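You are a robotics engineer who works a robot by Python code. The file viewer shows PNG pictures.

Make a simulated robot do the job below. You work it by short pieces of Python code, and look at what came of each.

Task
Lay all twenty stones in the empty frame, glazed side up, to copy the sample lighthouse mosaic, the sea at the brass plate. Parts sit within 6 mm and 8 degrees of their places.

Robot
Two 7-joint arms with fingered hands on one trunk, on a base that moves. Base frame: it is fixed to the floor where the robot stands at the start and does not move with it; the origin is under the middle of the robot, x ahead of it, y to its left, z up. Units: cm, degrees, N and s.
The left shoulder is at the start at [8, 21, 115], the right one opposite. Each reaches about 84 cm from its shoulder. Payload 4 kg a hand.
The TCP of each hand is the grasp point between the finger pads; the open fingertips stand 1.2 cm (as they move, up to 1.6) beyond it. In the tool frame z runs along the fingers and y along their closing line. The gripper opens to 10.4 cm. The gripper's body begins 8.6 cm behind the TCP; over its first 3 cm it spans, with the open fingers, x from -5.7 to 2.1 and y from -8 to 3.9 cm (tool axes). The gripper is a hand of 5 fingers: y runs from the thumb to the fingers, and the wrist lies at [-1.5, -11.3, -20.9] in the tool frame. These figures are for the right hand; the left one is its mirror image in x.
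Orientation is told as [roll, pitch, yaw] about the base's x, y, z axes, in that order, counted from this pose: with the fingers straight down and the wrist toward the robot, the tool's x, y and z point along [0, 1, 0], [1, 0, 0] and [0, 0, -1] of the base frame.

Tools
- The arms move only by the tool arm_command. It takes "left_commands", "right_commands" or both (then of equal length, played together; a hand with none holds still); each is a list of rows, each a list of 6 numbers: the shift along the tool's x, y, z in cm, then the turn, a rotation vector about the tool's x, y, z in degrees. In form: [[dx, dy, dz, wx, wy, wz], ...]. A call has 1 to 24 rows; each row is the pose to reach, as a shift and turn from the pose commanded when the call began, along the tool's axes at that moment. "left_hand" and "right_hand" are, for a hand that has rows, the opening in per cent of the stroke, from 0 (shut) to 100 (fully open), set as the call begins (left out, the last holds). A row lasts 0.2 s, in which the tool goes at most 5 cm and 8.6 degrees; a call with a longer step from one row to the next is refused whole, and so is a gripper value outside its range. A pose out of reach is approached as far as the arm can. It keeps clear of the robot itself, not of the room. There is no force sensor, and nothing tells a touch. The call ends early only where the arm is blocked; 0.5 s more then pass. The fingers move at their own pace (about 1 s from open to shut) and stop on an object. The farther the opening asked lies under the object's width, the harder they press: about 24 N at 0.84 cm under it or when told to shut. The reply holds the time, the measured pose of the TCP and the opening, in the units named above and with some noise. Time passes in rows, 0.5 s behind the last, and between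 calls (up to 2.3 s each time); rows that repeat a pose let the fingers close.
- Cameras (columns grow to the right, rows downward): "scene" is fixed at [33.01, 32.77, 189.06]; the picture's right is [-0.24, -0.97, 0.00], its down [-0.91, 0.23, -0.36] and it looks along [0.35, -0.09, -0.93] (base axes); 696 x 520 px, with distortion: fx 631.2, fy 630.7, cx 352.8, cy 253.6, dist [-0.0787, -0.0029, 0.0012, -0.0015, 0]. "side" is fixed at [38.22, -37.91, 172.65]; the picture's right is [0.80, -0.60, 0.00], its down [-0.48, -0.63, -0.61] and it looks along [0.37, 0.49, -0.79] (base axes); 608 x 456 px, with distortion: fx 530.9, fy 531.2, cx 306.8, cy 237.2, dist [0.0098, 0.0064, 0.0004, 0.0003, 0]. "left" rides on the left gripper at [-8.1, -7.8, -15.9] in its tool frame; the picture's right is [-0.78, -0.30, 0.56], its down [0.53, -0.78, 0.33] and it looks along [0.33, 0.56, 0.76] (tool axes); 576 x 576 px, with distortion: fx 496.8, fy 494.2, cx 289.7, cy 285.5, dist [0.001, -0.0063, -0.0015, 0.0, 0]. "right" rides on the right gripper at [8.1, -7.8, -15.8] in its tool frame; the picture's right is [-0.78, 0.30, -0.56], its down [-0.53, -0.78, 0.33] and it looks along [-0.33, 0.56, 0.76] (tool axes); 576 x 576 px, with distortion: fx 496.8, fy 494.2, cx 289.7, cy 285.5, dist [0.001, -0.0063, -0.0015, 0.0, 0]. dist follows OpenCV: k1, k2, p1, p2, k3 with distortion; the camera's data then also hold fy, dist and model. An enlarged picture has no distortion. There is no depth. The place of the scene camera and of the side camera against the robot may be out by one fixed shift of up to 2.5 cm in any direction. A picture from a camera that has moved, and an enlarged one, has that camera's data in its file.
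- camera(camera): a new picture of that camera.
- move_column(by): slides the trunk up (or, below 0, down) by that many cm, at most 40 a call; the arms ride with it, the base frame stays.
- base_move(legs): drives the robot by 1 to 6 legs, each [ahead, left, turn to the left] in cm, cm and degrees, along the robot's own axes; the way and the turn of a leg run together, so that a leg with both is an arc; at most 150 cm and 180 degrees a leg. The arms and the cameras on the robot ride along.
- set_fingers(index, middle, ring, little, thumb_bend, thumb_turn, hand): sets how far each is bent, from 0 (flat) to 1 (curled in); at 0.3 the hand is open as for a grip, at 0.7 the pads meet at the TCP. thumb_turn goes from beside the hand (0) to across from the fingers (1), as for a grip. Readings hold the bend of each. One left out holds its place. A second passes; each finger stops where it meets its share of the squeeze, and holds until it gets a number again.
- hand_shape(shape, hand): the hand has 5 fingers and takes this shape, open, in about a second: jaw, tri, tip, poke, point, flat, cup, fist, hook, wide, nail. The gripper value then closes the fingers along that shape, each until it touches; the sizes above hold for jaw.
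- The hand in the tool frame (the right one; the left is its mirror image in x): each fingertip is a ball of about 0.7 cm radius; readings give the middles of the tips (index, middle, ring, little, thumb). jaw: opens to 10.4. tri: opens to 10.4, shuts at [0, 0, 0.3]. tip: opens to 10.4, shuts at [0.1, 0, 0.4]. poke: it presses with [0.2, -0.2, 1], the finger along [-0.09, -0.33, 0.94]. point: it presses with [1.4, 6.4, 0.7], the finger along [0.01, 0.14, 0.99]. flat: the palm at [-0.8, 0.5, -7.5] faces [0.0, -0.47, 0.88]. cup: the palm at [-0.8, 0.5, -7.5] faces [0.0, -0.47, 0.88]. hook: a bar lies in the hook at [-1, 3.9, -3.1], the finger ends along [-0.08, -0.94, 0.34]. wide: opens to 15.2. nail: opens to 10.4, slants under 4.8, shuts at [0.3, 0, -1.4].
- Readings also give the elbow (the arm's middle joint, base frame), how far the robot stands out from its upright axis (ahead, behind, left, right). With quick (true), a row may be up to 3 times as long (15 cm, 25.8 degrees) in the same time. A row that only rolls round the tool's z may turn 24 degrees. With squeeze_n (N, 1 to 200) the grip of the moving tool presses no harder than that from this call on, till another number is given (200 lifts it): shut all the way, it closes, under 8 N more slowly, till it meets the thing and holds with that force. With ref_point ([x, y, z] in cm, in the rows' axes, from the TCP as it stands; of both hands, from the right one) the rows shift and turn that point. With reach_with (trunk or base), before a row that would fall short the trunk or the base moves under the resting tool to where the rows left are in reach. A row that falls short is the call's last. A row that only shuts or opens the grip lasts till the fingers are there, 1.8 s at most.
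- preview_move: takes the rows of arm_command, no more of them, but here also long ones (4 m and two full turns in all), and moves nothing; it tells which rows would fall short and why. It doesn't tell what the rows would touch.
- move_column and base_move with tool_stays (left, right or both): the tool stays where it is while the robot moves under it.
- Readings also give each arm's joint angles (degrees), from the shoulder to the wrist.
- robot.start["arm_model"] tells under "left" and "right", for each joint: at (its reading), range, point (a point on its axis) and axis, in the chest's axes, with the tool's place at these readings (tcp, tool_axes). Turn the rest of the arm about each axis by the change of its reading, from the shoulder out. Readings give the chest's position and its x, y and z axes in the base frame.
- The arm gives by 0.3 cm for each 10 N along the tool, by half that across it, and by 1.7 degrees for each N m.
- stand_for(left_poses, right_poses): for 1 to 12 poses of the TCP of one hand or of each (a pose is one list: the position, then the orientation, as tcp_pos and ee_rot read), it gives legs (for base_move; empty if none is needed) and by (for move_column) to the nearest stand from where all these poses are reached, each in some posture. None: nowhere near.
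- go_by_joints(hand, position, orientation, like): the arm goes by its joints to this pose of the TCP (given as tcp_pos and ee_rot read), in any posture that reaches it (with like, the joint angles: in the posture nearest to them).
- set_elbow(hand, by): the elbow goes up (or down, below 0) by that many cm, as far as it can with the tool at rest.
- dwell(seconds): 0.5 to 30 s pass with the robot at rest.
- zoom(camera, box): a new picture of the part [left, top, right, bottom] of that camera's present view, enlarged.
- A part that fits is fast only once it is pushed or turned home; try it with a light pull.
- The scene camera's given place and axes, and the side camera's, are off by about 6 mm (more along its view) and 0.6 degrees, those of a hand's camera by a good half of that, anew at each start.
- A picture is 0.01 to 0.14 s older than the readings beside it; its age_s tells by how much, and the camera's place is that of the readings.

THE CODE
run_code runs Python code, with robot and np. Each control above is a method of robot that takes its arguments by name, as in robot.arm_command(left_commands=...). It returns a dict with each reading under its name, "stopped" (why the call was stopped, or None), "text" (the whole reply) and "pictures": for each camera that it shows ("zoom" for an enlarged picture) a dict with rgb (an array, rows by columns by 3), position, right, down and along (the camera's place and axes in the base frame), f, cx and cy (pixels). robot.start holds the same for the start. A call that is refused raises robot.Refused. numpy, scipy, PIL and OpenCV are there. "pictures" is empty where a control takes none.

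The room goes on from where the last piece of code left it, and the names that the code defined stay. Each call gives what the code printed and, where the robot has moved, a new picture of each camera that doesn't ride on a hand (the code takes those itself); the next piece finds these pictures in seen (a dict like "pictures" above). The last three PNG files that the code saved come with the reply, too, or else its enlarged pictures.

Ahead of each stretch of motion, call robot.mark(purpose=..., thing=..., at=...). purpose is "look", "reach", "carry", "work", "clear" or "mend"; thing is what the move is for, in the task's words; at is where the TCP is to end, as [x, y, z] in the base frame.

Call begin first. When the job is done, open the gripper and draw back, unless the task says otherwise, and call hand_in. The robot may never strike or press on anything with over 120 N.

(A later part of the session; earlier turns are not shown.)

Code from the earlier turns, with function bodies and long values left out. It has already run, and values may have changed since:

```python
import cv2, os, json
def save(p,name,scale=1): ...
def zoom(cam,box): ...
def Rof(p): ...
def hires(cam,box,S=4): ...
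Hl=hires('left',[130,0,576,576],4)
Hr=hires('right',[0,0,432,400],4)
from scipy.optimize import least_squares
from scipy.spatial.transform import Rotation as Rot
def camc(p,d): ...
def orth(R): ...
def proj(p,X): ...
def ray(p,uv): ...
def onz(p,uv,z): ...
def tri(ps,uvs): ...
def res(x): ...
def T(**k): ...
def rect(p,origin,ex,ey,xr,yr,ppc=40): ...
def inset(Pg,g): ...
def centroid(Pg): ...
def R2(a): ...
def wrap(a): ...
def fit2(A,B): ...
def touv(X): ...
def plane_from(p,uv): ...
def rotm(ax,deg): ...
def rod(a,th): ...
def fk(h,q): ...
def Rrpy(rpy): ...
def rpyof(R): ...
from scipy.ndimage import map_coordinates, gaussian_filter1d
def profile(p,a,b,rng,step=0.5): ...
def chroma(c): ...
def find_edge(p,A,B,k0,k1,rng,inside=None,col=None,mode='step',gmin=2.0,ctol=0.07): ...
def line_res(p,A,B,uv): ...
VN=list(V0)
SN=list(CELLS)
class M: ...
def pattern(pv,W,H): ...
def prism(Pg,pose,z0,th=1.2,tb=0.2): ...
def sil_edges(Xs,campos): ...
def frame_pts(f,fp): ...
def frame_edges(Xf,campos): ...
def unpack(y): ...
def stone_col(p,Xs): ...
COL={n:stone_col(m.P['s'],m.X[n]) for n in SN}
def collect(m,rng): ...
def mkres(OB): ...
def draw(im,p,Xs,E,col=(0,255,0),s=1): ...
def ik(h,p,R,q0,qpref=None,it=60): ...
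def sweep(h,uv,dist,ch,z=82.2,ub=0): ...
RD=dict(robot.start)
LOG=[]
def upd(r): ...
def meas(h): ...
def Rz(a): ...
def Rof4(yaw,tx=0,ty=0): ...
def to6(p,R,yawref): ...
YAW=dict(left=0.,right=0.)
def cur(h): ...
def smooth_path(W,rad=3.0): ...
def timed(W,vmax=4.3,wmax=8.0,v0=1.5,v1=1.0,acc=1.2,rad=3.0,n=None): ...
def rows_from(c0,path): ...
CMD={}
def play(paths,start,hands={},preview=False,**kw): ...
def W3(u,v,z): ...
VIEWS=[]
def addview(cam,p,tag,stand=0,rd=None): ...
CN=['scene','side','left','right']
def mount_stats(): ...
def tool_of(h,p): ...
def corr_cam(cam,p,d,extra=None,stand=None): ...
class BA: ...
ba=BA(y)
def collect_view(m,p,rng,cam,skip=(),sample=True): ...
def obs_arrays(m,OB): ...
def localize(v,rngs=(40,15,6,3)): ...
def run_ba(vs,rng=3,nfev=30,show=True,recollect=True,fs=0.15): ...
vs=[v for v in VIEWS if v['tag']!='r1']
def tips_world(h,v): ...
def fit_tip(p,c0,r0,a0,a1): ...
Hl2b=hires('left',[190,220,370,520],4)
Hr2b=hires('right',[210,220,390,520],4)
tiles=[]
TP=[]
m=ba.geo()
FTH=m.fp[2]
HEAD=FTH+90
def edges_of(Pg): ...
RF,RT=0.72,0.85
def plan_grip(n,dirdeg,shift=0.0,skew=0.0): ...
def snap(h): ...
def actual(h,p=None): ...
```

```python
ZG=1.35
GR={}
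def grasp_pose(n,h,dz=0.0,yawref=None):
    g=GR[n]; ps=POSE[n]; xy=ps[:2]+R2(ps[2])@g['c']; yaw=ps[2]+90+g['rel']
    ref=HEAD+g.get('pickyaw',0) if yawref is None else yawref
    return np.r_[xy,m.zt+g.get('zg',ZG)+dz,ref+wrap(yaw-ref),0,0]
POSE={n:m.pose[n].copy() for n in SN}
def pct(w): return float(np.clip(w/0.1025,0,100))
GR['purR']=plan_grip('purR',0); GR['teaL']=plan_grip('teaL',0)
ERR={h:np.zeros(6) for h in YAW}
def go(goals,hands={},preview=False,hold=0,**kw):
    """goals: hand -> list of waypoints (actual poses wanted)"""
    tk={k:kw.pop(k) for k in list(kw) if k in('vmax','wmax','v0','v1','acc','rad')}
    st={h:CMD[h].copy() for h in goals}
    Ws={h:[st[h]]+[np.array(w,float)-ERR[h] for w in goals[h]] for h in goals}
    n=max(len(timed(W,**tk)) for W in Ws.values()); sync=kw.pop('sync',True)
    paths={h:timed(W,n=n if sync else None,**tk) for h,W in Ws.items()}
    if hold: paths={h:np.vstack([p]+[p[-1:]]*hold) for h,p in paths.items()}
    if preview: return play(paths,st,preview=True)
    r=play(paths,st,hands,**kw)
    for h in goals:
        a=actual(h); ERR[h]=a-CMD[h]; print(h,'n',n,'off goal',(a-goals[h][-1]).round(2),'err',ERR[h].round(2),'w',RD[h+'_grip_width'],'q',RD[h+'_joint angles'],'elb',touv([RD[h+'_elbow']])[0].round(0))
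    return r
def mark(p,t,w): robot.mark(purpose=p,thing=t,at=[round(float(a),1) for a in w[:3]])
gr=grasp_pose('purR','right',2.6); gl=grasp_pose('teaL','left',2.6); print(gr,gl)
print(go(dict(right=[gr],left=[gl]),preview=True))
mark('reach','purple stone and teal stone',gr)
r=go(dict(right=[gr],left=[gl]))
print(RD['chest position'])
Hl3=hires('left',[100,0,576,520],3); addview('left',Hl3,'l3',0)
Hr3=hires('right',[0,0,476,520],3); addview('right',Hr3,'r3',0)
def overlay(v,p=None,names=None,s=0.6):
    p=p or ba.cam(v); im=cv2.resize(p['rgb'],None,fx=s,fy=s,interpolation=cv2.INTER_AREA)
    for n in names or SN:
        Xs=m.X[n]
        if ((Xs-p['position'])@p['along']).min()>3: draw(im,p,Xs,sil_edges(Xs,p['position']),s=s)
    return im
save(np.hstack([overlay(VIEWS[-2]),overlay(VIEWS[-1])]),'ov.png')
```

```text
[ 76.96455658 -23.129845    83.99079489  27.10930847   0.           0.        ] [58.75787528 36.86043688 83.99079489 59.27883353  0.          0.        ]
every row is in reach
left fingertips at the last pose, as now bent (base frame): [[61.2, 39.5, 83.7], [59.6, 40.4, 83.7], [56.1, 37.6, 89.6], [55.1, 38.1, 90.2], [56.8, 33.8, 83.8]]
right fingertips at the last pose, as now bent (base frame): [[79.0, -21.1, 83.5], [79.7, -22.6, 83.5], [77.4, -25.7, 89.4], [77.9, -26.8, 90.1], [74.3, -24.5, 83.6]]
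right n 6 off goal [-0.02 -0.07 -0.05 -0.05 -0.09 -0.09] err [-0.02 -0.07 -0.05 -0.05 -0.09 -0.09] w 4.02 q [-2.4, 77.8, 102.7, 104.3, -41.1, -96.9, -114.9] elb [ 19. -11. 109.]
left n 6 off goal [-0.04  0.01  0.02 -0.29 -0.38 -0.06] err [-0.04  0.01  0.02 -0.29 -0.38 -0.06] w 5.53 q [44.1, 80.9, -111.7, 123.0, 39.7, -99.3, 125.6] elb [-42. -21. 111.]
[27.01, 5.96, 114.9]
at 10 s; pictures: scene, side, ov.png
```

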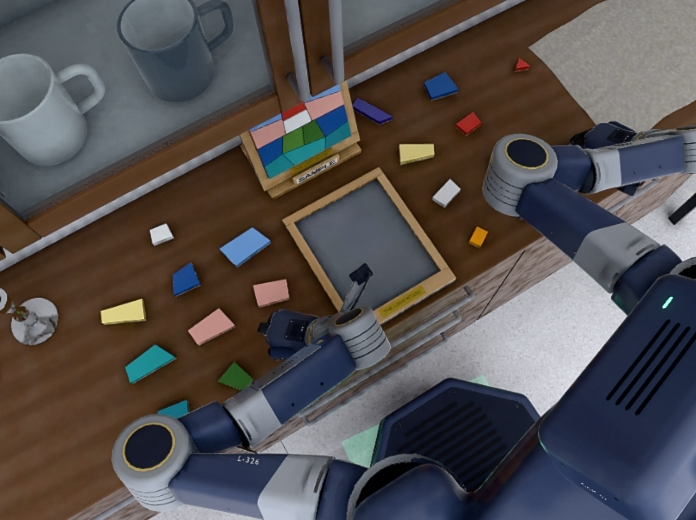

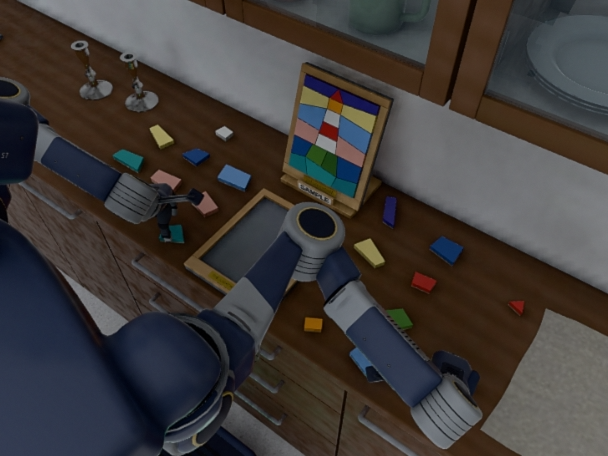

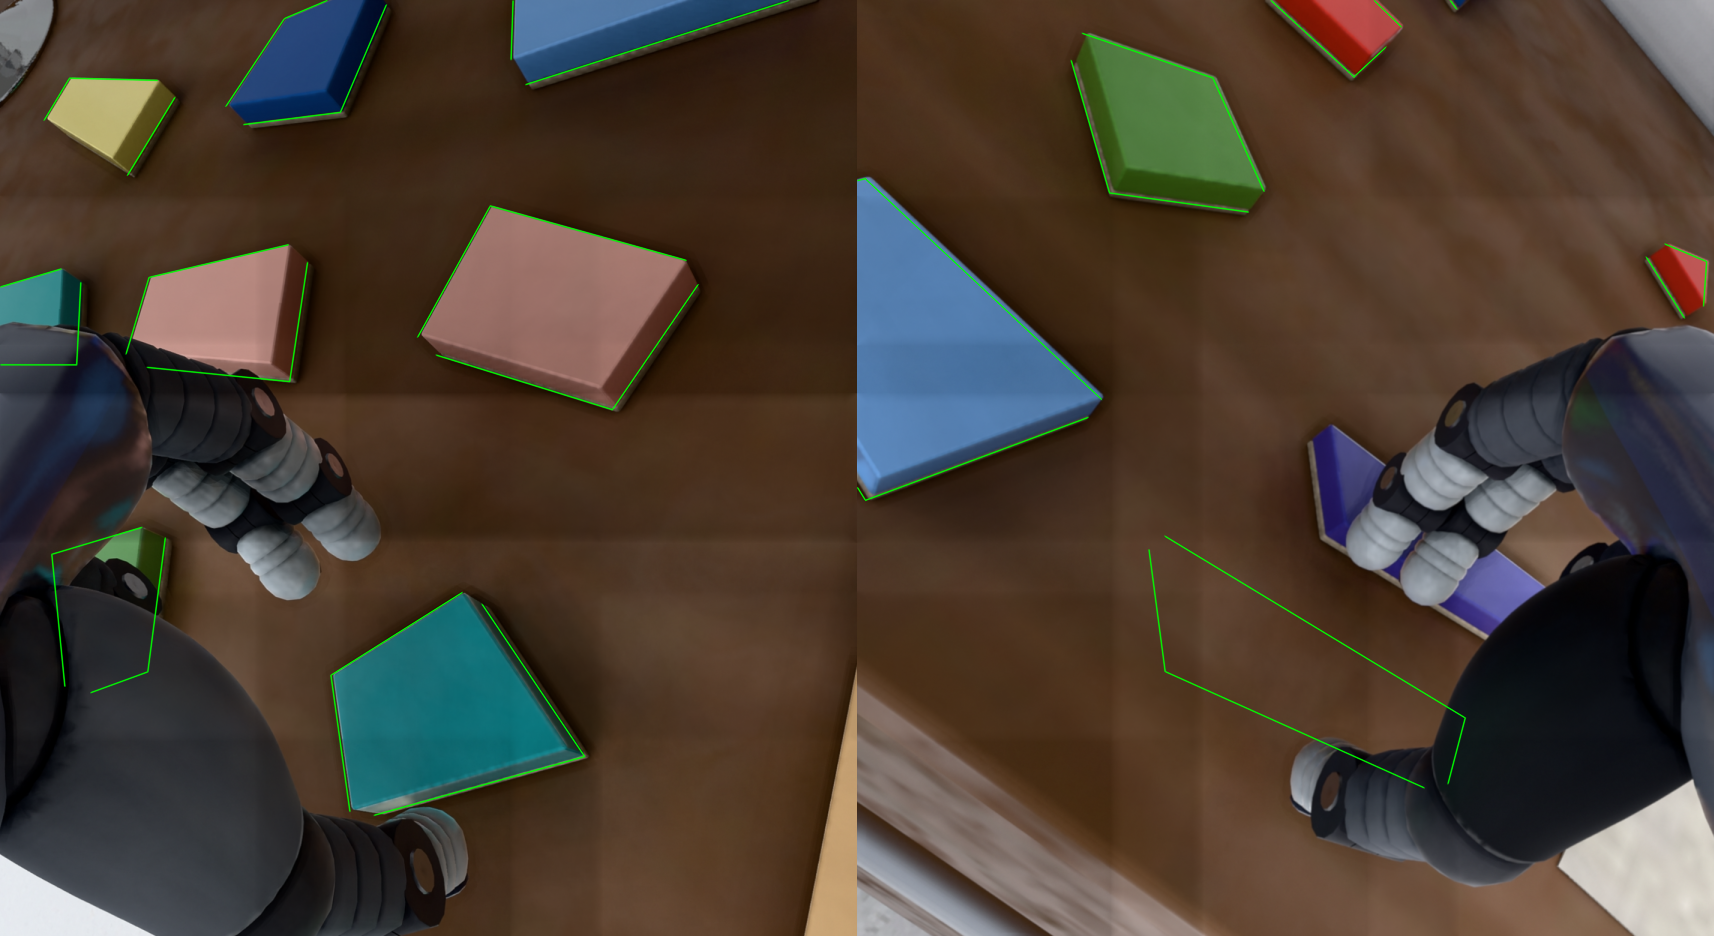

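```python
a=zoom('scene',[522,90,696,220]); b=zoom('side',[380,300,580,450]); c=zoom('right',[220,210,420,410])
save(a,'b1.png'); save(b,'b2.png'); save(c,'b3.png',1.5)
p=ba.cam(VIEWS[-1]); print(touv(onz(p,np.array([(1332-857,425),(1346-857,520)])/0.6,m.zt+1.2)).round(1),touv(onz(p,np.array([(1308-857,442),(1320-857,539),(1488-857,640)])/0.6,m.zt)).round(1))
print(touv(m.X['purR'][:4]).round(1)); print(LOG[-1]['text'])
```

```text
[[40.4 -2.8 81.2]
 [42.2 -4.9 81.2]] [[40.3 -2.9 80. ]
 [42.2 -5.1 80. ]
 [48.3 -3.8 80. ]]
[[ 40.8 -11.   81.3]
 [ 48.3  -9.   81.3]
 [ 48.   -7.2  81.3]
 [ 38.8  -8.8  81.3]]
t: 9.8
left_tcp_pos: [58.6, 36.95, 83.98]
left_ee_rot: [0.0, -0.3, 59.0]
left_grip_width: 5.53
left_shape: tri
left_bend: [0.49, 0.48, 0.95, 0.96, 0.49, 1.0]
left_fingertips: [[-0.89, 3.47, 0.39], [0.88, 3.48, 0.38], [2.47, -0.8, -5.48], [3.56, -0.88, -6.03], [-0.07, -3.66, 0.24]]
left_joint angles: [44.1, 80.9, -111.7, 123.0, 39.7, -99.3, 125.6]
left_elbow: [40.61, 55.42, 110.87]
right_tcp_pos: [76.95, -23.29, 83.88]
right_ee_rot: [-0.1, -0.1, 27.1]
right_grip_width: 4.02
right_shape: tri
right_bend: [0.54, 0.54, 0.95, 0.96, 0.55, 1.0]
right_fingertips: [[0.89, 2.84, 0.42], [-0.78, 2.71, 0.43], [-2.49, -0.68, -5.55], [-3.68, -0.84, -6.17], [0.02, -2.85, 0.27]]
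right_joint angles: [-2.4, 77.8, 102.7, 104.3, -41.1, -96.9, -114.9]
right_elbow: [67.91, -0.08, 109.37]
left joints allow a turn about the tool's z of: [60.0, -60.0]
right joints allow a turn about the tool's z of: [80.0, -80.0]
trunk travel left (down, up): [-52.7, 31.3]
robot x, y, heading: [26.42, 5.99, 17.2]
stands out: [45.8, 27.0, 49.7, 50.9]
chest position: [27.01, 5.96, 114.9]
chest axes: [[0.9549, 0.297, -0.0027], [-0.297, 0.9549, 0.0001], [0.0026, 0.0007, 1.0]]
at 10 s; pictures: b1.png, b2.png, b3.png
```

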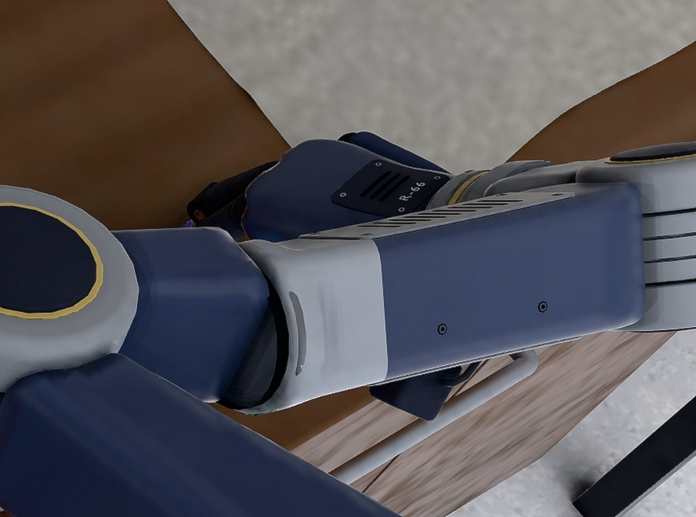

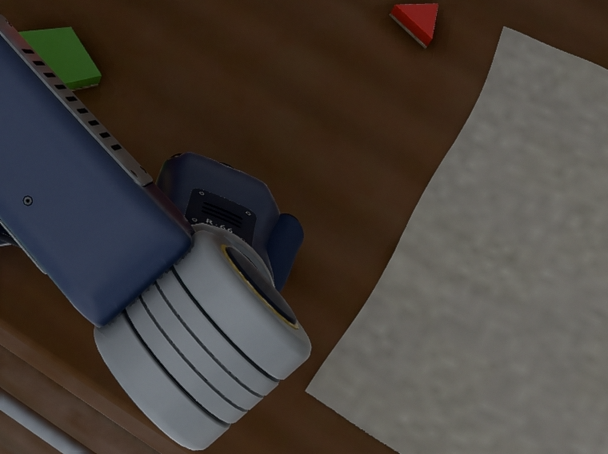

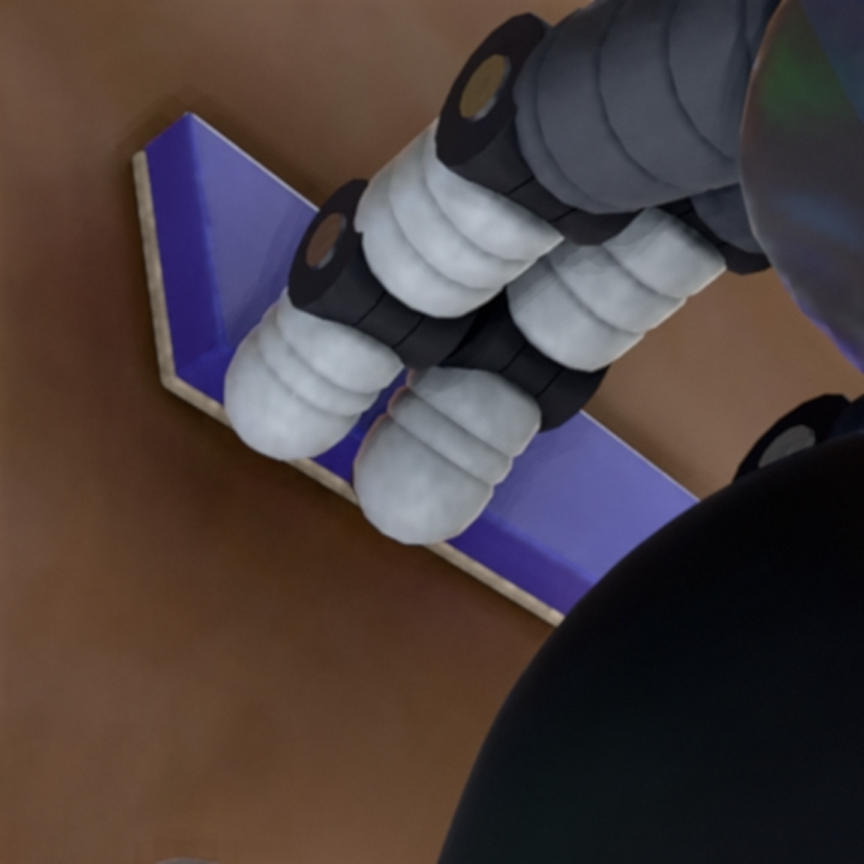

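```python
VIEWS[-1]['moved']={'purR'}; VIEWS[-2]['moved']={'purR'}; MOVED={'purR'}
RV=dict(b1=(-3.5,-11),b2=(3,-11),l1=(-9,-7.6),l2=(-9,-3),l3=(-9,1.2),l4=(-9,4.46),l5=(-9,8.55),r1=(9,-7),r2=(9,-3),r3=(9,.2),r4=(9,5),r5=(9,9),ap=(-.5,11),g1=(-5,-6.8),g2=(-.6,-7.4),g3=(3.8,-8),h1=(-3.8,-3),h2=(.2,-3),h3=(2.8,-3),t0l=(-3.2,-3),t0r=(2.2,-3),t1l=(-2.867,0),t1r=(1.867,0),t2l=(-2.533,3),t2r=(1.533,3),t3l=(-2.2,6),t3r=(1.2,6),t4l=(-2.2,8.4),t4r=(1.2,8.4),sl=(-2.8,.6),sr=(1.7,1.5))
for v in VIEWS[-2:]: ba.ex[v['tag']]=localize(v,(12,6,3))
vs=[v for v in VIEWS if v['tag']!='r1']
run_ba(vs,3); m=ba.geo()
print({k:(m.V[k]-RV[k]).round(2).tolist() for k in RV})
```

```text
l3 39 [-0.   -0.01  0.05  0.02  0.05  0.08] 0.16510935035144314
r3 13 [-0.05 -0.05  0.03 -0.01  0.14  0.13] 0.04291042769850861
cost 245.24634320740196 11
[[-0.34 -0.06  0.71  0.91  0.48  0.11 -0.05]
 [ 0.37  0.   -0.74 -0.05 -0.1   0.11 -0.03]
 [ 0.35  0.34  0.78 -0.23  0.22  0.11  0.08]
 [ 0.22 -0.58 -0.27  0.1   0.12  0.3  -0.2 ]] [ 0.22 -0.36 -0.14] [ 0.11 -0.07  0.04]
sd [0.03 0.04 0.05 0.03 0.03 0.05 0.08 0.04 0.04 0.05 0.04 0.04 0.06 0.1 ] 0.06
[ 80.051   1.227   0.1    17.93   21.998   0.999  18.139  22.138   1.581   1.576   2.583  81.177  81.859  72.877  21.368 -72.981]
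c0 288 0.1 [-0. -0. -0.  0.  0.  0.]
s0 326 0.13 [-0.  0.  0. -0.  0.  0.]
l0 200 0.2 [-0.033  0.028  0.007 -0.03  -0.074  0.022]
r0 92 0.11 [-0.022 -0.036  0.038 -0.017 -0.011 -0.015]
c1 289 0.08 [ 0.  0.  0.  0. -0.  0.]
s1 345 0.08 [ 0. -0. -0. -0. -0. -0.]
l1 96 0.1 [ 0.056  0.007 -0.07  -0.099  0.058 -0.013]
l2 61 0.13 [ 0.005 -0.019  0.026  0.066  0.037 -0.048]
r2 42 0.07 [ 0.039  0.026 -0.013  0.006 -0.011 -0.016]
l3 39 0.13 [-0.008  0.002  0.032  0.013  0.01   0.034]
r3 13 0.11 [-0.037 -0.009 -0.016 -0.008  0.027  0.017]
{'b1': [-0.0, 0.0], 'b2': [-0.0, 0.0], 'l1': [0.04, -0.03], 'l2': [0.04, -0.05], 'l3': [0.04, -0.02], 'l4': [0.04, 0.0], 'l5': [0.04, 0.0], 'r1': [-0.04, -0.01], 'r2': [-0.04, -0.01], 'r3': [-0.04, 0.02], 'r4': [-0.04, 0.02], 'r5': [-0.04, 0.03], 'ap': [-0.05, -0.0], 'g1': [0.0, -0.03], 'g2': [-0.0, -0.01], 'g3': [-0.02, -0.01], 'h1': [0.0, -0.02], 'h2': [-0.0, -0.03], 'h3': [-0.01, -0.01], 't0l': [0.0, -0.04], 't0r': [-0.0, -0.02], 't1l': [0.01, -0.01], 't1r': [-0.02, -0.0], 't2l': [0.0, -0.04], 't2r': [0.01, -0.03], 't3l': [-0.0, -0.01], 't3r': [-0.0, 0.01], 't4l': [0.0, -0.04], 't4r': [-0.03, 0.03], 'sl': [0.02, -0.01], 'sr': [-0.01, 0.01]}
at 10 s; pictures: none, as the robot has not moved
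```

```python
RV['l4']=(-9,4.47); RV['l5']=(-9,8.56)
for i,k in enumerate(VN):
    if k in RV: ba.g[82+2*i:84+2*i]=RV[k]
ba.g[2:5]=0.11,17.99,22.0
m=ba.geo(); FC=m.fp[:2].copy(); FTH=m.fp[2]; HEAD=FTH+90
ZT=m.zt; ZF=m.f[5]; TH=m.th
def Tmat(x,y,z,th,rx=0,ry=0):
    T_=np.eye(4); T_[:3,:3]=Rot.from_rotvec(np.radians([rx,ry,0])).as_matrix()@Rz(th); T_[:3,3]=x,y,z; return T_
def Tvec(T_):
    n_=T_[:3,2]; rv=np.cross([0,0,1],n_); Rt=Rot.from_rotvec(rv).as_matrix(); R=Rt.T@T_[:3,:3]
    return np.r_[T_[:3,3],np.degrees(np.arctan2(R[1,0],R[0,0])),np.degrees(rv[:2])]
def Ttool(c): T_=np.eye(4); T_[:3,:3]=Rof4(*c[3:]); T_[:3,3]=c[:3]; return T_
S6={n:np.r_[m.pose[n][:2],ZT,m.pose[n][2],0,0] for n in SN}   # x,y,z(bottom),theta,rx,ry
def verts(n,s,tb=0.2):
    Pg=m.poly[n]; k=len(Pg); L=np.vstack([np.c_[Pg,np.full(k,TH)],np.c_[Pg,np.full(k,tb)]]); T_=Tmat(*s); return L@T_[:3,:3].T+T_[:3,3]
def blocked(X,cpos,n,s):
    """does the sight line from X to the camera pass through stone n?"""
    Ti=np.linalg.inv(Tmat(*s)); a=Ti[:3,:3]@X+Ti[:3,3]; b=Ti[:3,:3]@cpos+Ti[:3,3]; Pg=m.poly[n]; _,Nn,_=edges_of(Pg)
    Np=np.vstack([np.c_[Nn,np.zeros(len(Nn))],[[0,0,1],[0,0,-1]]]); D=np.r_[(Nn*Pg).sum(1)+0.04,TH+0.03,0.03]
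    lo,hi=0,1; da=Np@a-D; dv=Np@(b-a)
    for x_,v_ in zip(da,dv):
        if abs(v_)<1e-9:
            if x_>0: return False
        elif v_>0: hi=min(hi,-x_/v_)
        else: lo=max(lo,-x_/v_)
    return lo<hi
def seg_dist(p0,p1,q0,q1):
    t=np.linspace(0,1,9)[:,None]; Q=q0+(q1-q0)*t; d_=p1-p0; k=np.clip((Q-p0)@d_/(d_@d_),0,1); return np.linalg.norm(Q-p0-k[:,None]*d_,axis=1).min()
def hand_caps(h,pt,R,tips):
    sg=1 if h=='right' else -1; t=np.array(tips); C=[]
    for k in(0,1):
        kn=np.array([t[k][0],2.3+0.62*t[k][1],-3.6]); C+=[(t[k],kn,0.85),(kn,np.array([t[k][0],2.0,-7.5]),1.15)]
    kn=t[4]+[0,-0.9,-2.3]; C+=[(t[4],kn,0.95),(kn,np.array([0,-3.6-0.35*abs(t[4][1]),-6.0]),1.1)]
    return [(pt+R@a,pt+R@b,r) for a,b,r in C]
MASKL=np.array([[0,235],[110,175],[170,185],[190,270],[150,315],[230,365],[275,450],[300,576],[0,576]],np.float32)
def in_mask(h,p,X):
    c=(X-p['position'])@Rof(p).T; u=496.8*c[0]/c[2]+289.7; v=494.2*c[1]/c[2]+285.5
    if h=='right': u=579-u+12; v=v-3
    return cv2.pointPolygonTest(MASKL,(float(u),float(v)),False)>=0
def gather(p,S,names,rng,h=None,caps=(),frame=True,XF=None,near=False):
    OB=[]; cp=p['position']; Hh,Ww=p['rgb'].shape[:2]
    def visible(X,own):
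        if (X-cp)@p['along']<3: return False
        uv=proj(p,X)[0]
        if not(5<uv[0]<Ww-5 and 5<uv[1]<Hh-5): return False
        if h and in_mask(h,p,X): return False
        if any(seg_dist(X,cp,a,b)<r for a,b,r in caps): return False
        return not any(k!=own and np.linalg.norm(S[k][:2]-X[:2])<9 and blocked(X,cp,k,S[k]) for k in S)
    for n in names:
        Xs=verts(n,S[n])
        for i,j,kind in sil_edges(Xs,cp):
            L=np.linalg.norm(Xs[i]-Xs[j]); ks=np.linspace(0.15/L,1-0.15/L,max(3,int(L/0.55))+1)
            for a,b in zip(ks,ks[1:]):
                A_=Xs[i]+(Xs[j]-Xs[i])*a; B_=Xs[i]+(Xs[j]-Xs[i])*b
                if not(visible(A_,n) and visible(B_,n)): continue
                if kind=='bot' and abs(S[n][2]-ZF)<0.6 and XF is not None:
                    # hidden behind the rim?
                    w=A_+(cp-A_)*(m.f[6]+0.05-A_[2])/(cp[2]-A_[2]); q=touv(w)[0]
                    if A_[2]<m.f[6] and(abs(q[0])>9.0 or abs(q[1])>11.0): continue
                e=find_edge(p,Xs[i],Xs[j],a,b,rng,Xs.mean(0),COL[n],ctol=0.13,gmin=2.0)
                if e: OB.append((n,i,j,e[0],1.0 if kind=='top' else (0.25 if n[:3] in('whi','yel','pnk') else 0.6)))
    if frame:
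        for i,j in frame_edges(XF,cp):
            ks=np.linspace(0.02,0.98,17)
            for a,b in zip(ks,ks[1:]):
                if not(visible(XF[i]+(XF[j]-XF[i])*a,None) and visible(XF[i]+(XF[j]-XF[i])*b,None)): continue
                e=find_edge(p,XF[i],XF[j],a,b,rng,gmin=4)
                if e: OB.append(('frame',i,j,e[0],0.6))
    return OB
FP=m.fp.copy()
def track(pic,cam,free={},fixed=None,rngs=(14,7,4,3),exs=(0.06,0.06,0.04,0.08,0.08,0.08),frame=True,S=None,show=None,verbose=True,sc_=0.8):
    """free: name -> prior sd (6). Returns poses, the camera's extra correction, corrected camera, observations"""
    S=dict(S or S6); v=dict(cam=cam,p=pic,tag='_',stand=0); h=cam if cam in YAW else None; XF=frame_pts(m.f,FP)
    fn=list(free); S0_={n:S[n].copy() for n in fn}; z=np.zeros(6+6*len(fn)); sd=np.r_[exs,np.concatenate([free[n] for n in fn]) if fn else []]
    names=fn+[n for n in (fixed if fixed is not None else SN) if n not in fn]
    caps=hand_caps(h,*tool_of(h,pic),RD[h+'_fingertips']) if h else ()
    camf=lambda z: ba.cam(v,ba.d,ba.sh,ba.st,{'_':z[:6]})
    for rng in rngs:
        OB=gather(camf(z),S,names,rng,h,caps,frame,XF)
        if not OB: print('no edges'); return S,z[:6],camf(z),OB
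        UV=np.array([o[3] for o in OB]); Wt=np.array([o[4]*(1 if o[0] in free else 0.5) for o in OB]); used=set(o[0] for o in OB)
        XS={n:(XF if n=='frame' else verts(n,S[n])) for n in used}
        def f(z):
            for k,n in enumerate(fn): XS[n]=verts(n,S0_[n]+z[6+6*k:12+6*k])
            e=line_res(camf(z),np.array([XS[o[0]][o[1]] for o in OB]),np.array([XS[o[0]][o[2]] for o in OB]),UV)*Wt/max(0.8,rng/6)
            return np.r_[np.sign(e)*np.sqrt(2.25*np.log1p(e*e/2.25)),z/sd]
        sol=least_squares(f,z,x_scale=sd); z=sol.x
        for k,n in enumerate(fn): S[n]=S0_[n]+z[6+6*k:12+6*k]
    p=camf(z); rs=np.abs(f(z)[:len(OB)]*0.8/Wt); post=np.sqrt(np.diag(np.linalg.inv(sol.jac.T@sol.jac)))
    if verbose:
        print(cam,'cam extra',z[:6].round(3),{n:(int(sum(o[0]==n for o in OB)),float(np.median([r for o,r in zip(OB,rs) if o[0]==n]).round(1))) for n in used})
        for k,n in enumerate(fn): print('  ',n,'change',z[6+6*k:12+6*k].round(3),'sd',post[6+6*k:12+6*k].round(2))
    if show:
        im=cv2.resize(pic['rgb'],None,fx=sc_,fy=sc_,interpolation=cv2.INTER_AREA)
        for n in names:
            Xs=verts(n,S[n])
            if ((Xs-p['position'])@p['along']).min()>3: draw(im,p,Xs,sil_edges(Xs,p['position']),(0,255,0) if n in free else (0,200,255),sc_)
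        for o in OB: cv2.circle(im,tuple(((o[3]+0.5)*sc_).astype(int).tolist()),2,(255,0,255),-1)
        IMS[show]=im
    return S,z[:6],p,OB
IMS={}
def showims(*ks,name='ov.png'):
    Hm=max(IMS[k].shape[0] for k in ks); save(np.hstack([cv2.copyMakeBorder(IMS[k],0,Hm-IMS[k].shape[0],0,6,0) for k in ks]),name)
FLAT=(1,1,1e-3,10,1e-2,1e-2)
th_,t_,e_=fit2(m.poly['purR'][[3,0]],np.array([W3(40.4,-2.8,0)[:2],W3(42.2,-5.0,0)[:2]])); print(th_-FTH,e_)
S6['purR']=np.r_[t_,ZT,FTH+12.5,0,0]; S6['purR'][:2]=W3(42.2,-5.05,0)[:2]-R2(FTH+12.5)@m.poly['purR'][0]
S,ex,p,OB=track(Hr3,'right',{'purR':FLAT},rngs=(25,12,6,3),show='a',sc_=0.6); S6.update(S); print(touv(S6['purR'][:3]).round(2),wrap(S6['purR'][3]-FTH))
S,ex,p,OB=track(Hl3,'left',{'teaL':FLAT},show='b',sc_=0.6); S6.update(S)
showims('b','a')
```

```text
6.110895203107702 0.06484711124949193
right cam extra [-0.044 -0.024 -0.005 -0.     0.04   0.05 ] {'grnL': (21, 0.2), 'redT': (2, 0.6), 'skyL': (21, 0.1), 'purR': (7, 1.2), 'redQ': (2, 1.3)}
   purR change [-0.004 -0.025 -0.     0.314 -0.    -0.   ] sd [0.02 0.03 0.   0.24 0.01 0.01]
[[45.07 -2.98 80.05]] 12.81439115589086
left cam extra [-0.006 -0.005  0.008  0.055  0.037  0.048] {'frame': (1, 2.5), 'teaM': (10, 0.3), 'pnkR': (18, 0.4), 'pnkL': (34, 0.3), 'teaL': (12, 0.0), 'bluL': (13, 0.3), 'skyR': (15, 1.4), 'yelR': (20, 0.0)}
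   teaL change [-0.002 -0.016 -0.     0.015  0.     0.   ] sd [0.02 0.01 0.   0.23 0.01 0.01]
at 10 s; pictures: ov.png
```

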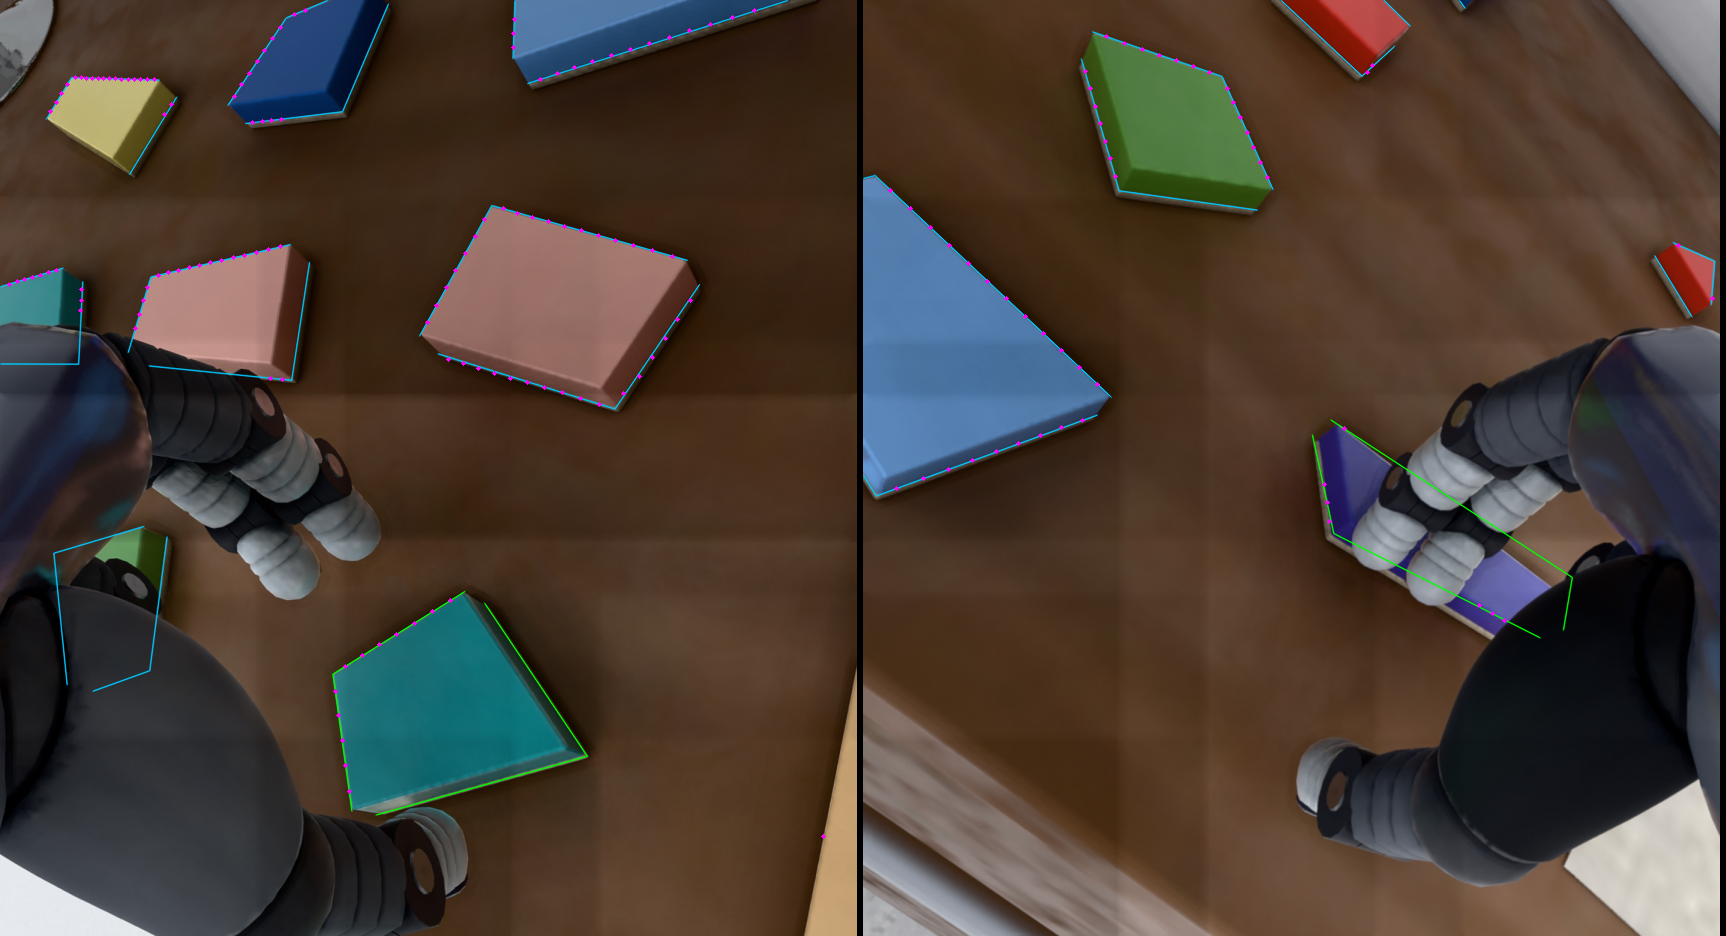

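```python
S6['purR']=np.r_[t_,ZT,th_,0,0]
S,ex,p,OB=track(Hr3,'right',{'purR':FLAT},rngs=(20,10,5,3),show='a',sc_=0.6); S6.update(S); print(touv(S6['purR'][:3]).round(2),wrap(S6['purR'][3]-FTH))
def grasp_pose(n,h,dz=0.0):
    g=GR[n]; s=S6[n]; xy=s[:2]+R2(s[3])@g['c']; yaw=s[3]+90+g['rel']; ref=HEAD+g.get('pickyaw',0)
    return np.r_[xy,ZT+g.get('zg',ZG)+dz,ref+wrap(yaw-ref),0,0]
GR['purR']=plan_grip('purR',0); GR['teaL']=plan_grip('teaL',0)
gr=grasp_pose('purR','right',2.4); mark('reach','purple stone',gr)
r=go(dict(right=[gr]))
BOX=dict(left=[130,100,514,550],right=[62,100,446,550])
def look(h,S=3,box=None): return hires(h,box or BOX[h],S)
pic=look('right')
S,ex,p,OB=track(pic,'right',{'purR':FLAT},show='b',sc_=0.7); S6.update(S); print(touv(S6['purR'][:3]).round(2),wrap(S6['purR'][3]-FTH))
showims('a','b')
```

```text
right cam extra [-0.047 -0.021  0.002 -0.012  0.04   0.049] {'grnL': (21, 0.1), 'redT': (2, 0.7), 'skyL': (21, 0.1), 'purR': (15, 0.1), 'redQ': (2, 1.3)}
   purR change [-0.077  0.037 -0.     1.447  0.     0.   ] sd [0.02 0.02 0.   0.14 0.01 0.01]
[[45.24 -3.36 80.05]] 7.557668304948066
right n 4 off goal [-0.02  0.05  0.03 -0.11  0.13 -0.05] err [-0.04 -0.01 -0.02 -0.16  0.04 -0.14] w 4.02 q [-2.4, 80.1, 102.0, 94.0, -42.7, -87.6, -105.3] elb [ 19. -11. 110.]
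right cam extra [-0.022 -0.027  0.015 -0.047 -0.085  0.049] {'grnL': (6, 0.7), 'purR': (10, 0.9), 'redT': (7, 1.3)}
   purR change [ 0.086  0.048  0.     4.602 -0.    -0.   ] sd [0.49 0.87 0.   0.18 0.01 0.01]
[[45.22 -3.27 80.05]] 12.15957008488931
at 11 s; pictures: scene, side, ov.png
```

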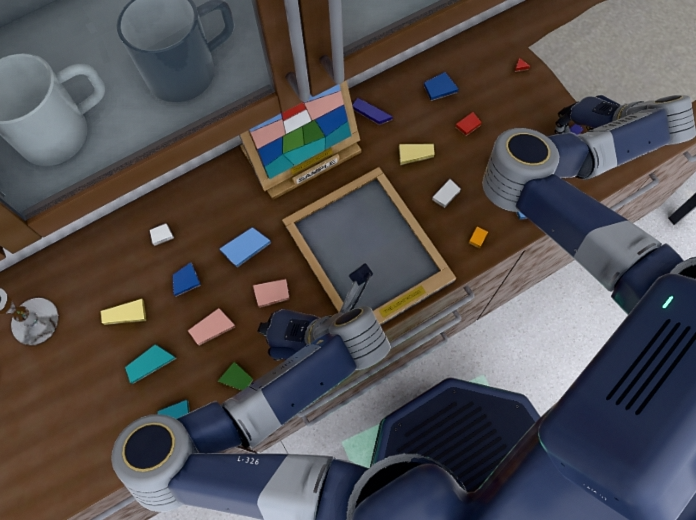

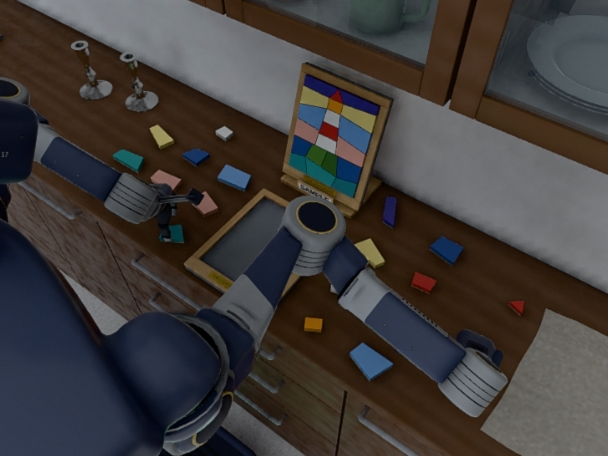

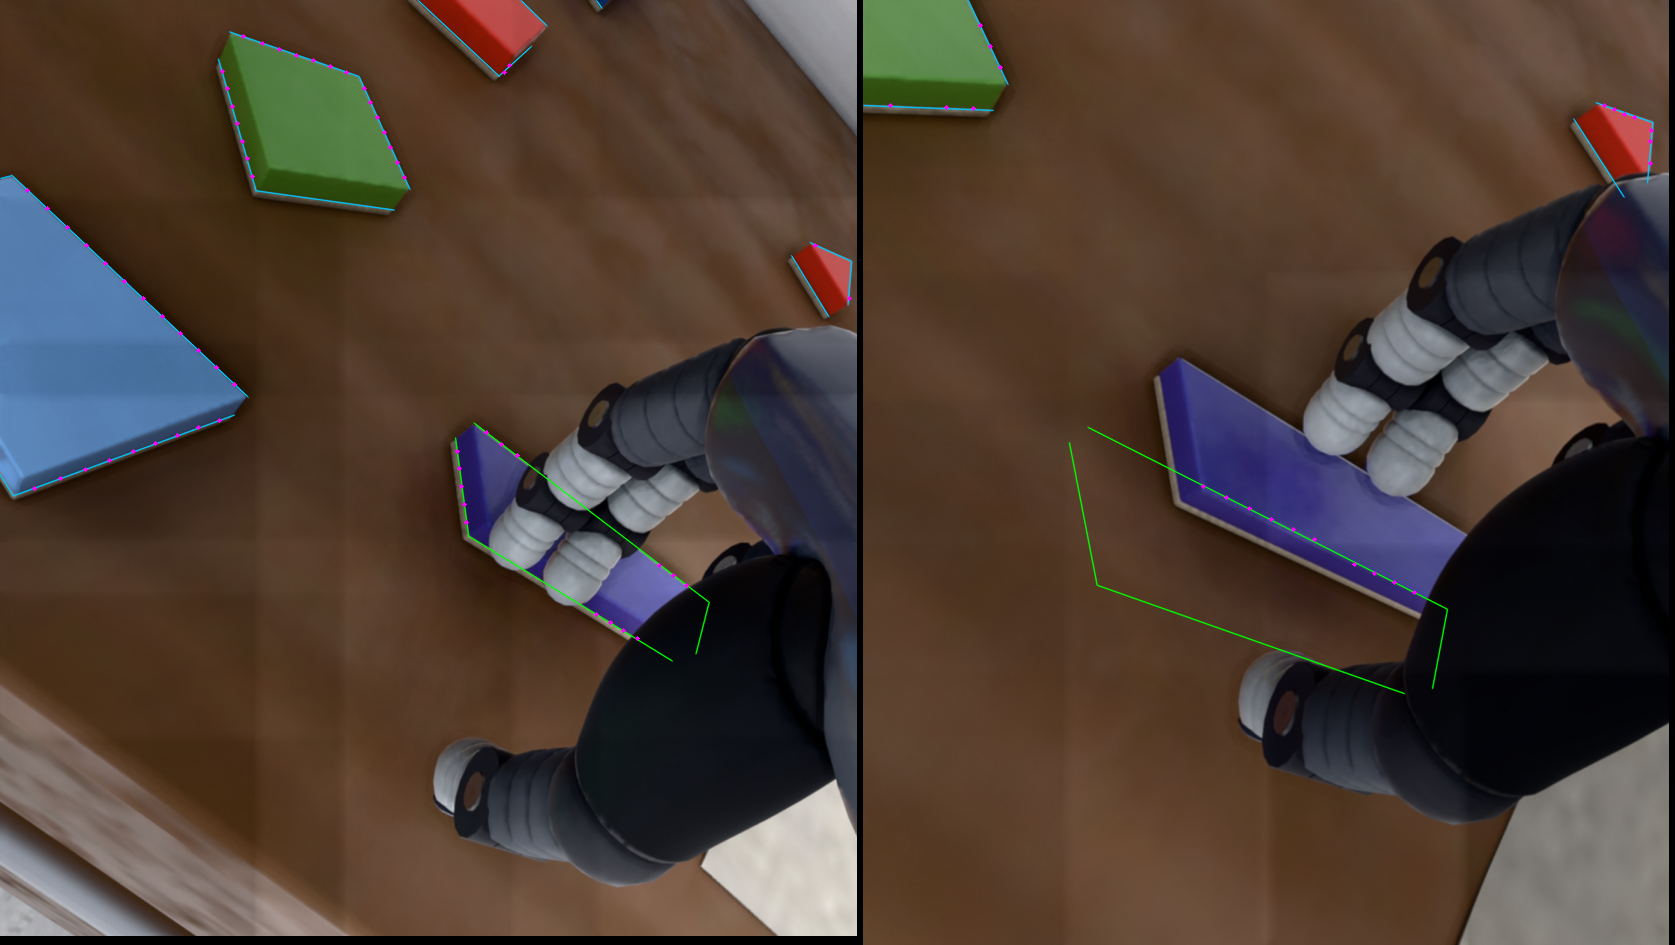

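```python
def seed(n,p,pairs,z=None):
    """pairs: vertex index (top 0..k-1, bottom k..) -> pixel"""
    k=len(m.poly[n]); z=S6[n][2] if z is None else z
    A=np.array([m.poly[n][i%k] for i in pairs]); B=np.array([onz(p,uv,z+(TH if i<k else 0.2))[0,:2] for i,uv in pairs.items()])
    th,t,e=fit2(A,B); S6[n]=np.r_[t,z,th,0,0]; return e
print(seed('purR',p,{3:np.array([1179-863,358])/0.7,4:np.array([1180-863,502])/0.7}))
S,ex,p,OB=track(pic,'right',{'purR':FLAT},rngs=(25,12,6,3),show='a',sc_=0.7); S6.update(S); print(touv(S6['purR'][:3]).round(2),wrap(S6['purR'][3]-FTH))
a0={h:actual(h) for h in YAW}
upd(robot.dwell(seconds=1.0))
print({h:(actual(h)-a0[h]).round(3) for h in YAW})
pic=look('right')
S,ex,p,OB=track(pic,'right',{'purR':FLAT},show='b',sc_=0.7); S6.update(S); print(touv(S6['purR'][:3]).round(2),wrap(S6['purR'][3]-FTH))
showims('a','b')
```

```text
0.03129128876208736
right cam extra [-0.03  -0.033  0.038 -0.054 -0.069  0.059] {'grnL': (7, 1.0), 'purR': (23, 0.4), 'redT': (6, 1.3)}
   purR change [ 0.028  0.02  -0.     0.192 -0.    -0.   ] sd [0.02 0.02 0.   0.14 0.01 0.01]
[[45.88 -0.86 80.05]] 9.254760352447335
{'left': array([ 0.   ,  0.01 , -0.   ,  0.001, -0.   , -0.001]), 'right': array([-0.01 ,  0.019,  0.02 ,  0.021, -0.085, -0.06 ])}
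right cam extra [-0.055 -0.037  0.06  -0.07  -0.099  0.048] {'grnL': (7, 0.8), 'purR': (25, 0.4), 'redT': (6, 0.4)}
   purR change [ 0.002 -0.013 -0.    -0.044 -0.     0.   ] sd [0.02 0.02 0.   0.13 0.01 0.01]
[[45.89 -0.86 80.05]] 9.210409500326364
at 12 s; pictures: scene, side, ov.png
```

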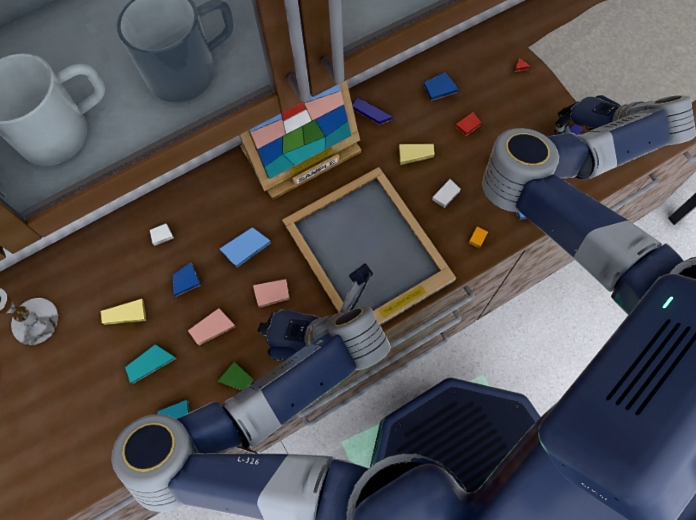

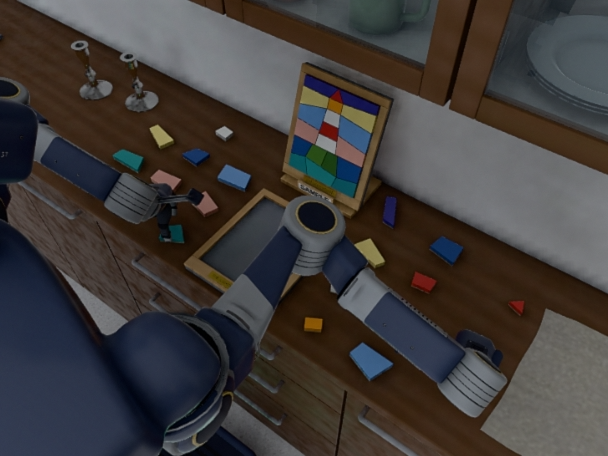

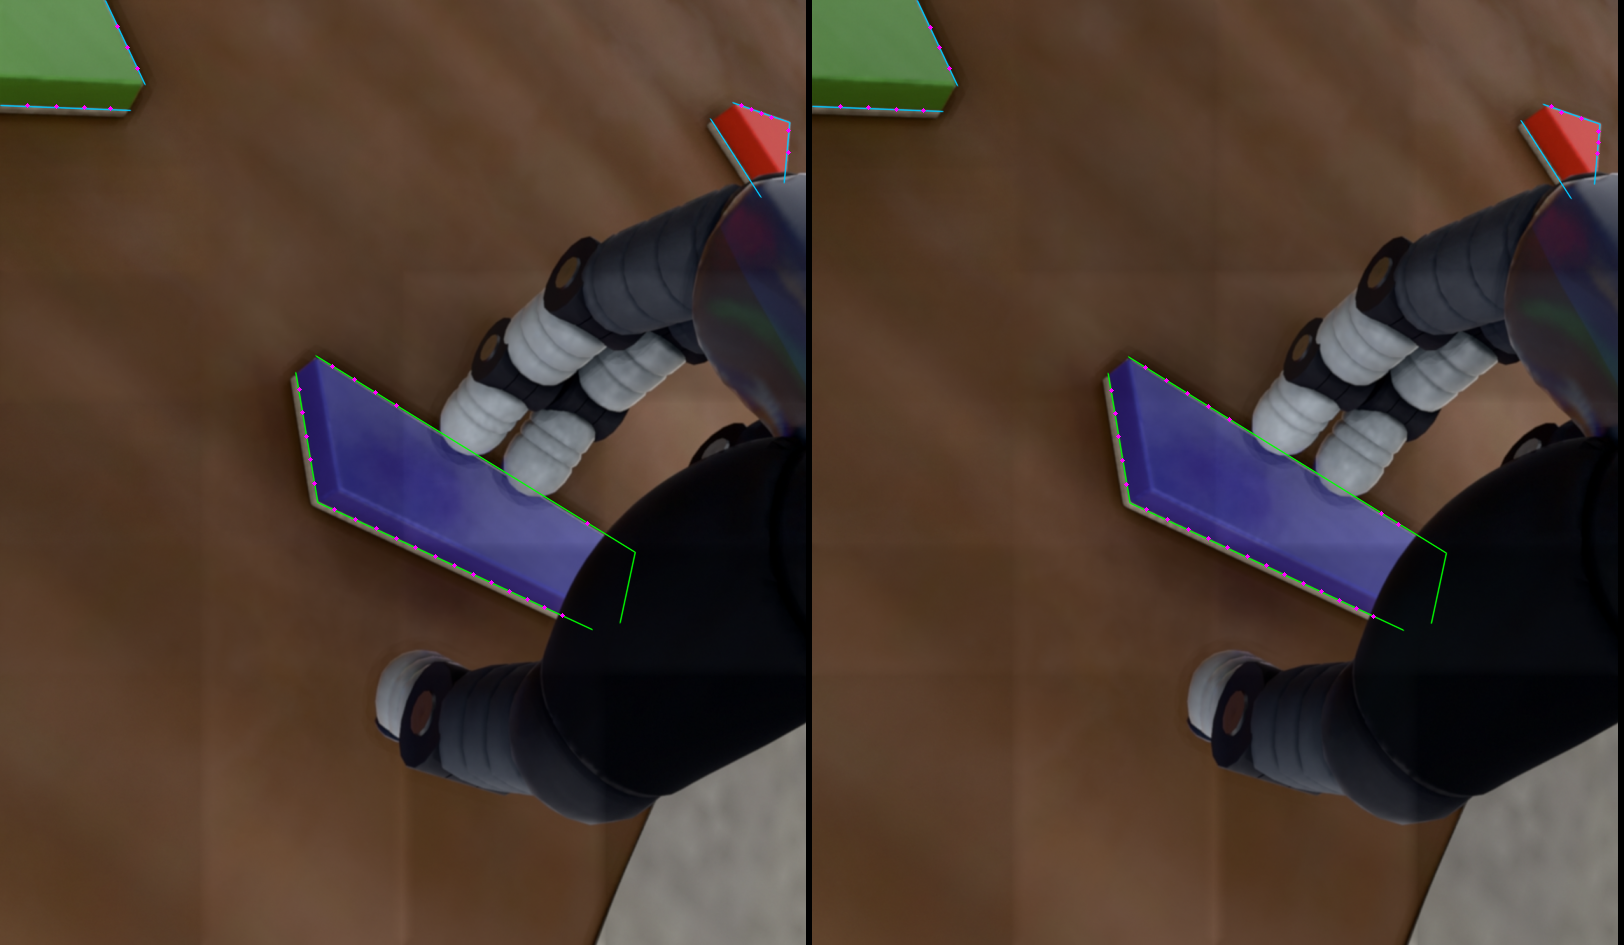

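```python
gr=grasp_pose('purR','right'); gl=grasp_pose('teaL','left')
mark('reach','purple stone and teal stone',gr)
up=lambda w,dz: np.array(w,float)+[0,0,dz,0,0,0]
r=go(dict(right=[up(gr,2.2),gr],left=[gl]),vmax=1.6,v0=1.2,v1=0.6,rad=0.9)
def grip(hands,sq=None,n=1):
    args={}
    for h,v in hands.items(): args[h+'_commands']=[[0,0,0,0,0,0]]*n; args[h+'_hand']=float(v)
    if sq: args['squeeze_n']=sq
    r=upd(robot.arm_command(**args))
    for h in hands:
        a=actual(h); print(h,'w',RD[h+'_grip_width'],'tips',[RD[h+'_fingertips'][k] for k in(0,1,4)],'moved',(a-CMD[h]-ERR[h]).round(2)); ERR[h]=a-CMD[h]
    return r
ok=all(abs(actual(h)[2]-g[2])<0.08 and np.linalg.norm(actual(h)[:2]-g[:2])<0.25 for h,g in(('right',gr),('left',gl)))
print(ok)
if ok:
    grip(dict(left=0,right=0),sq=8)
    for h,n in(('left','teaL'),('right','purR')):
        pic=look(h); S,ex,p,OB=track(pic,h,{n:FLAT},show=h,sc_=0.7); S6.update(S); print(GR[n]['w'])
    showims('left','right')
```

```text
right n 4 off goal [-0.03  0.   -0.11 -0.05  0.02  0.26] err [-0.06 -0.01 -0.13 -0.22  0.06  0.11] w 4.02 q [-0.1, 77.9, 103.2, 85.7, -41.5, -83.5, -103.9] elb [ 20. -11. 109.]
left n 4 off goal [ 0.01 -0.1   0.08  0.12  0.17 -0.11] err [-0.02 -0.09  0.1  -0.17 -0.21 -0.17] w 5.5 q [43.8, 77.6, -115.6, 120.1, 35.8, -97.0, 126.6] elb [-42. -21. 109.]
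False
at 13 s; pictures: scene, side
```

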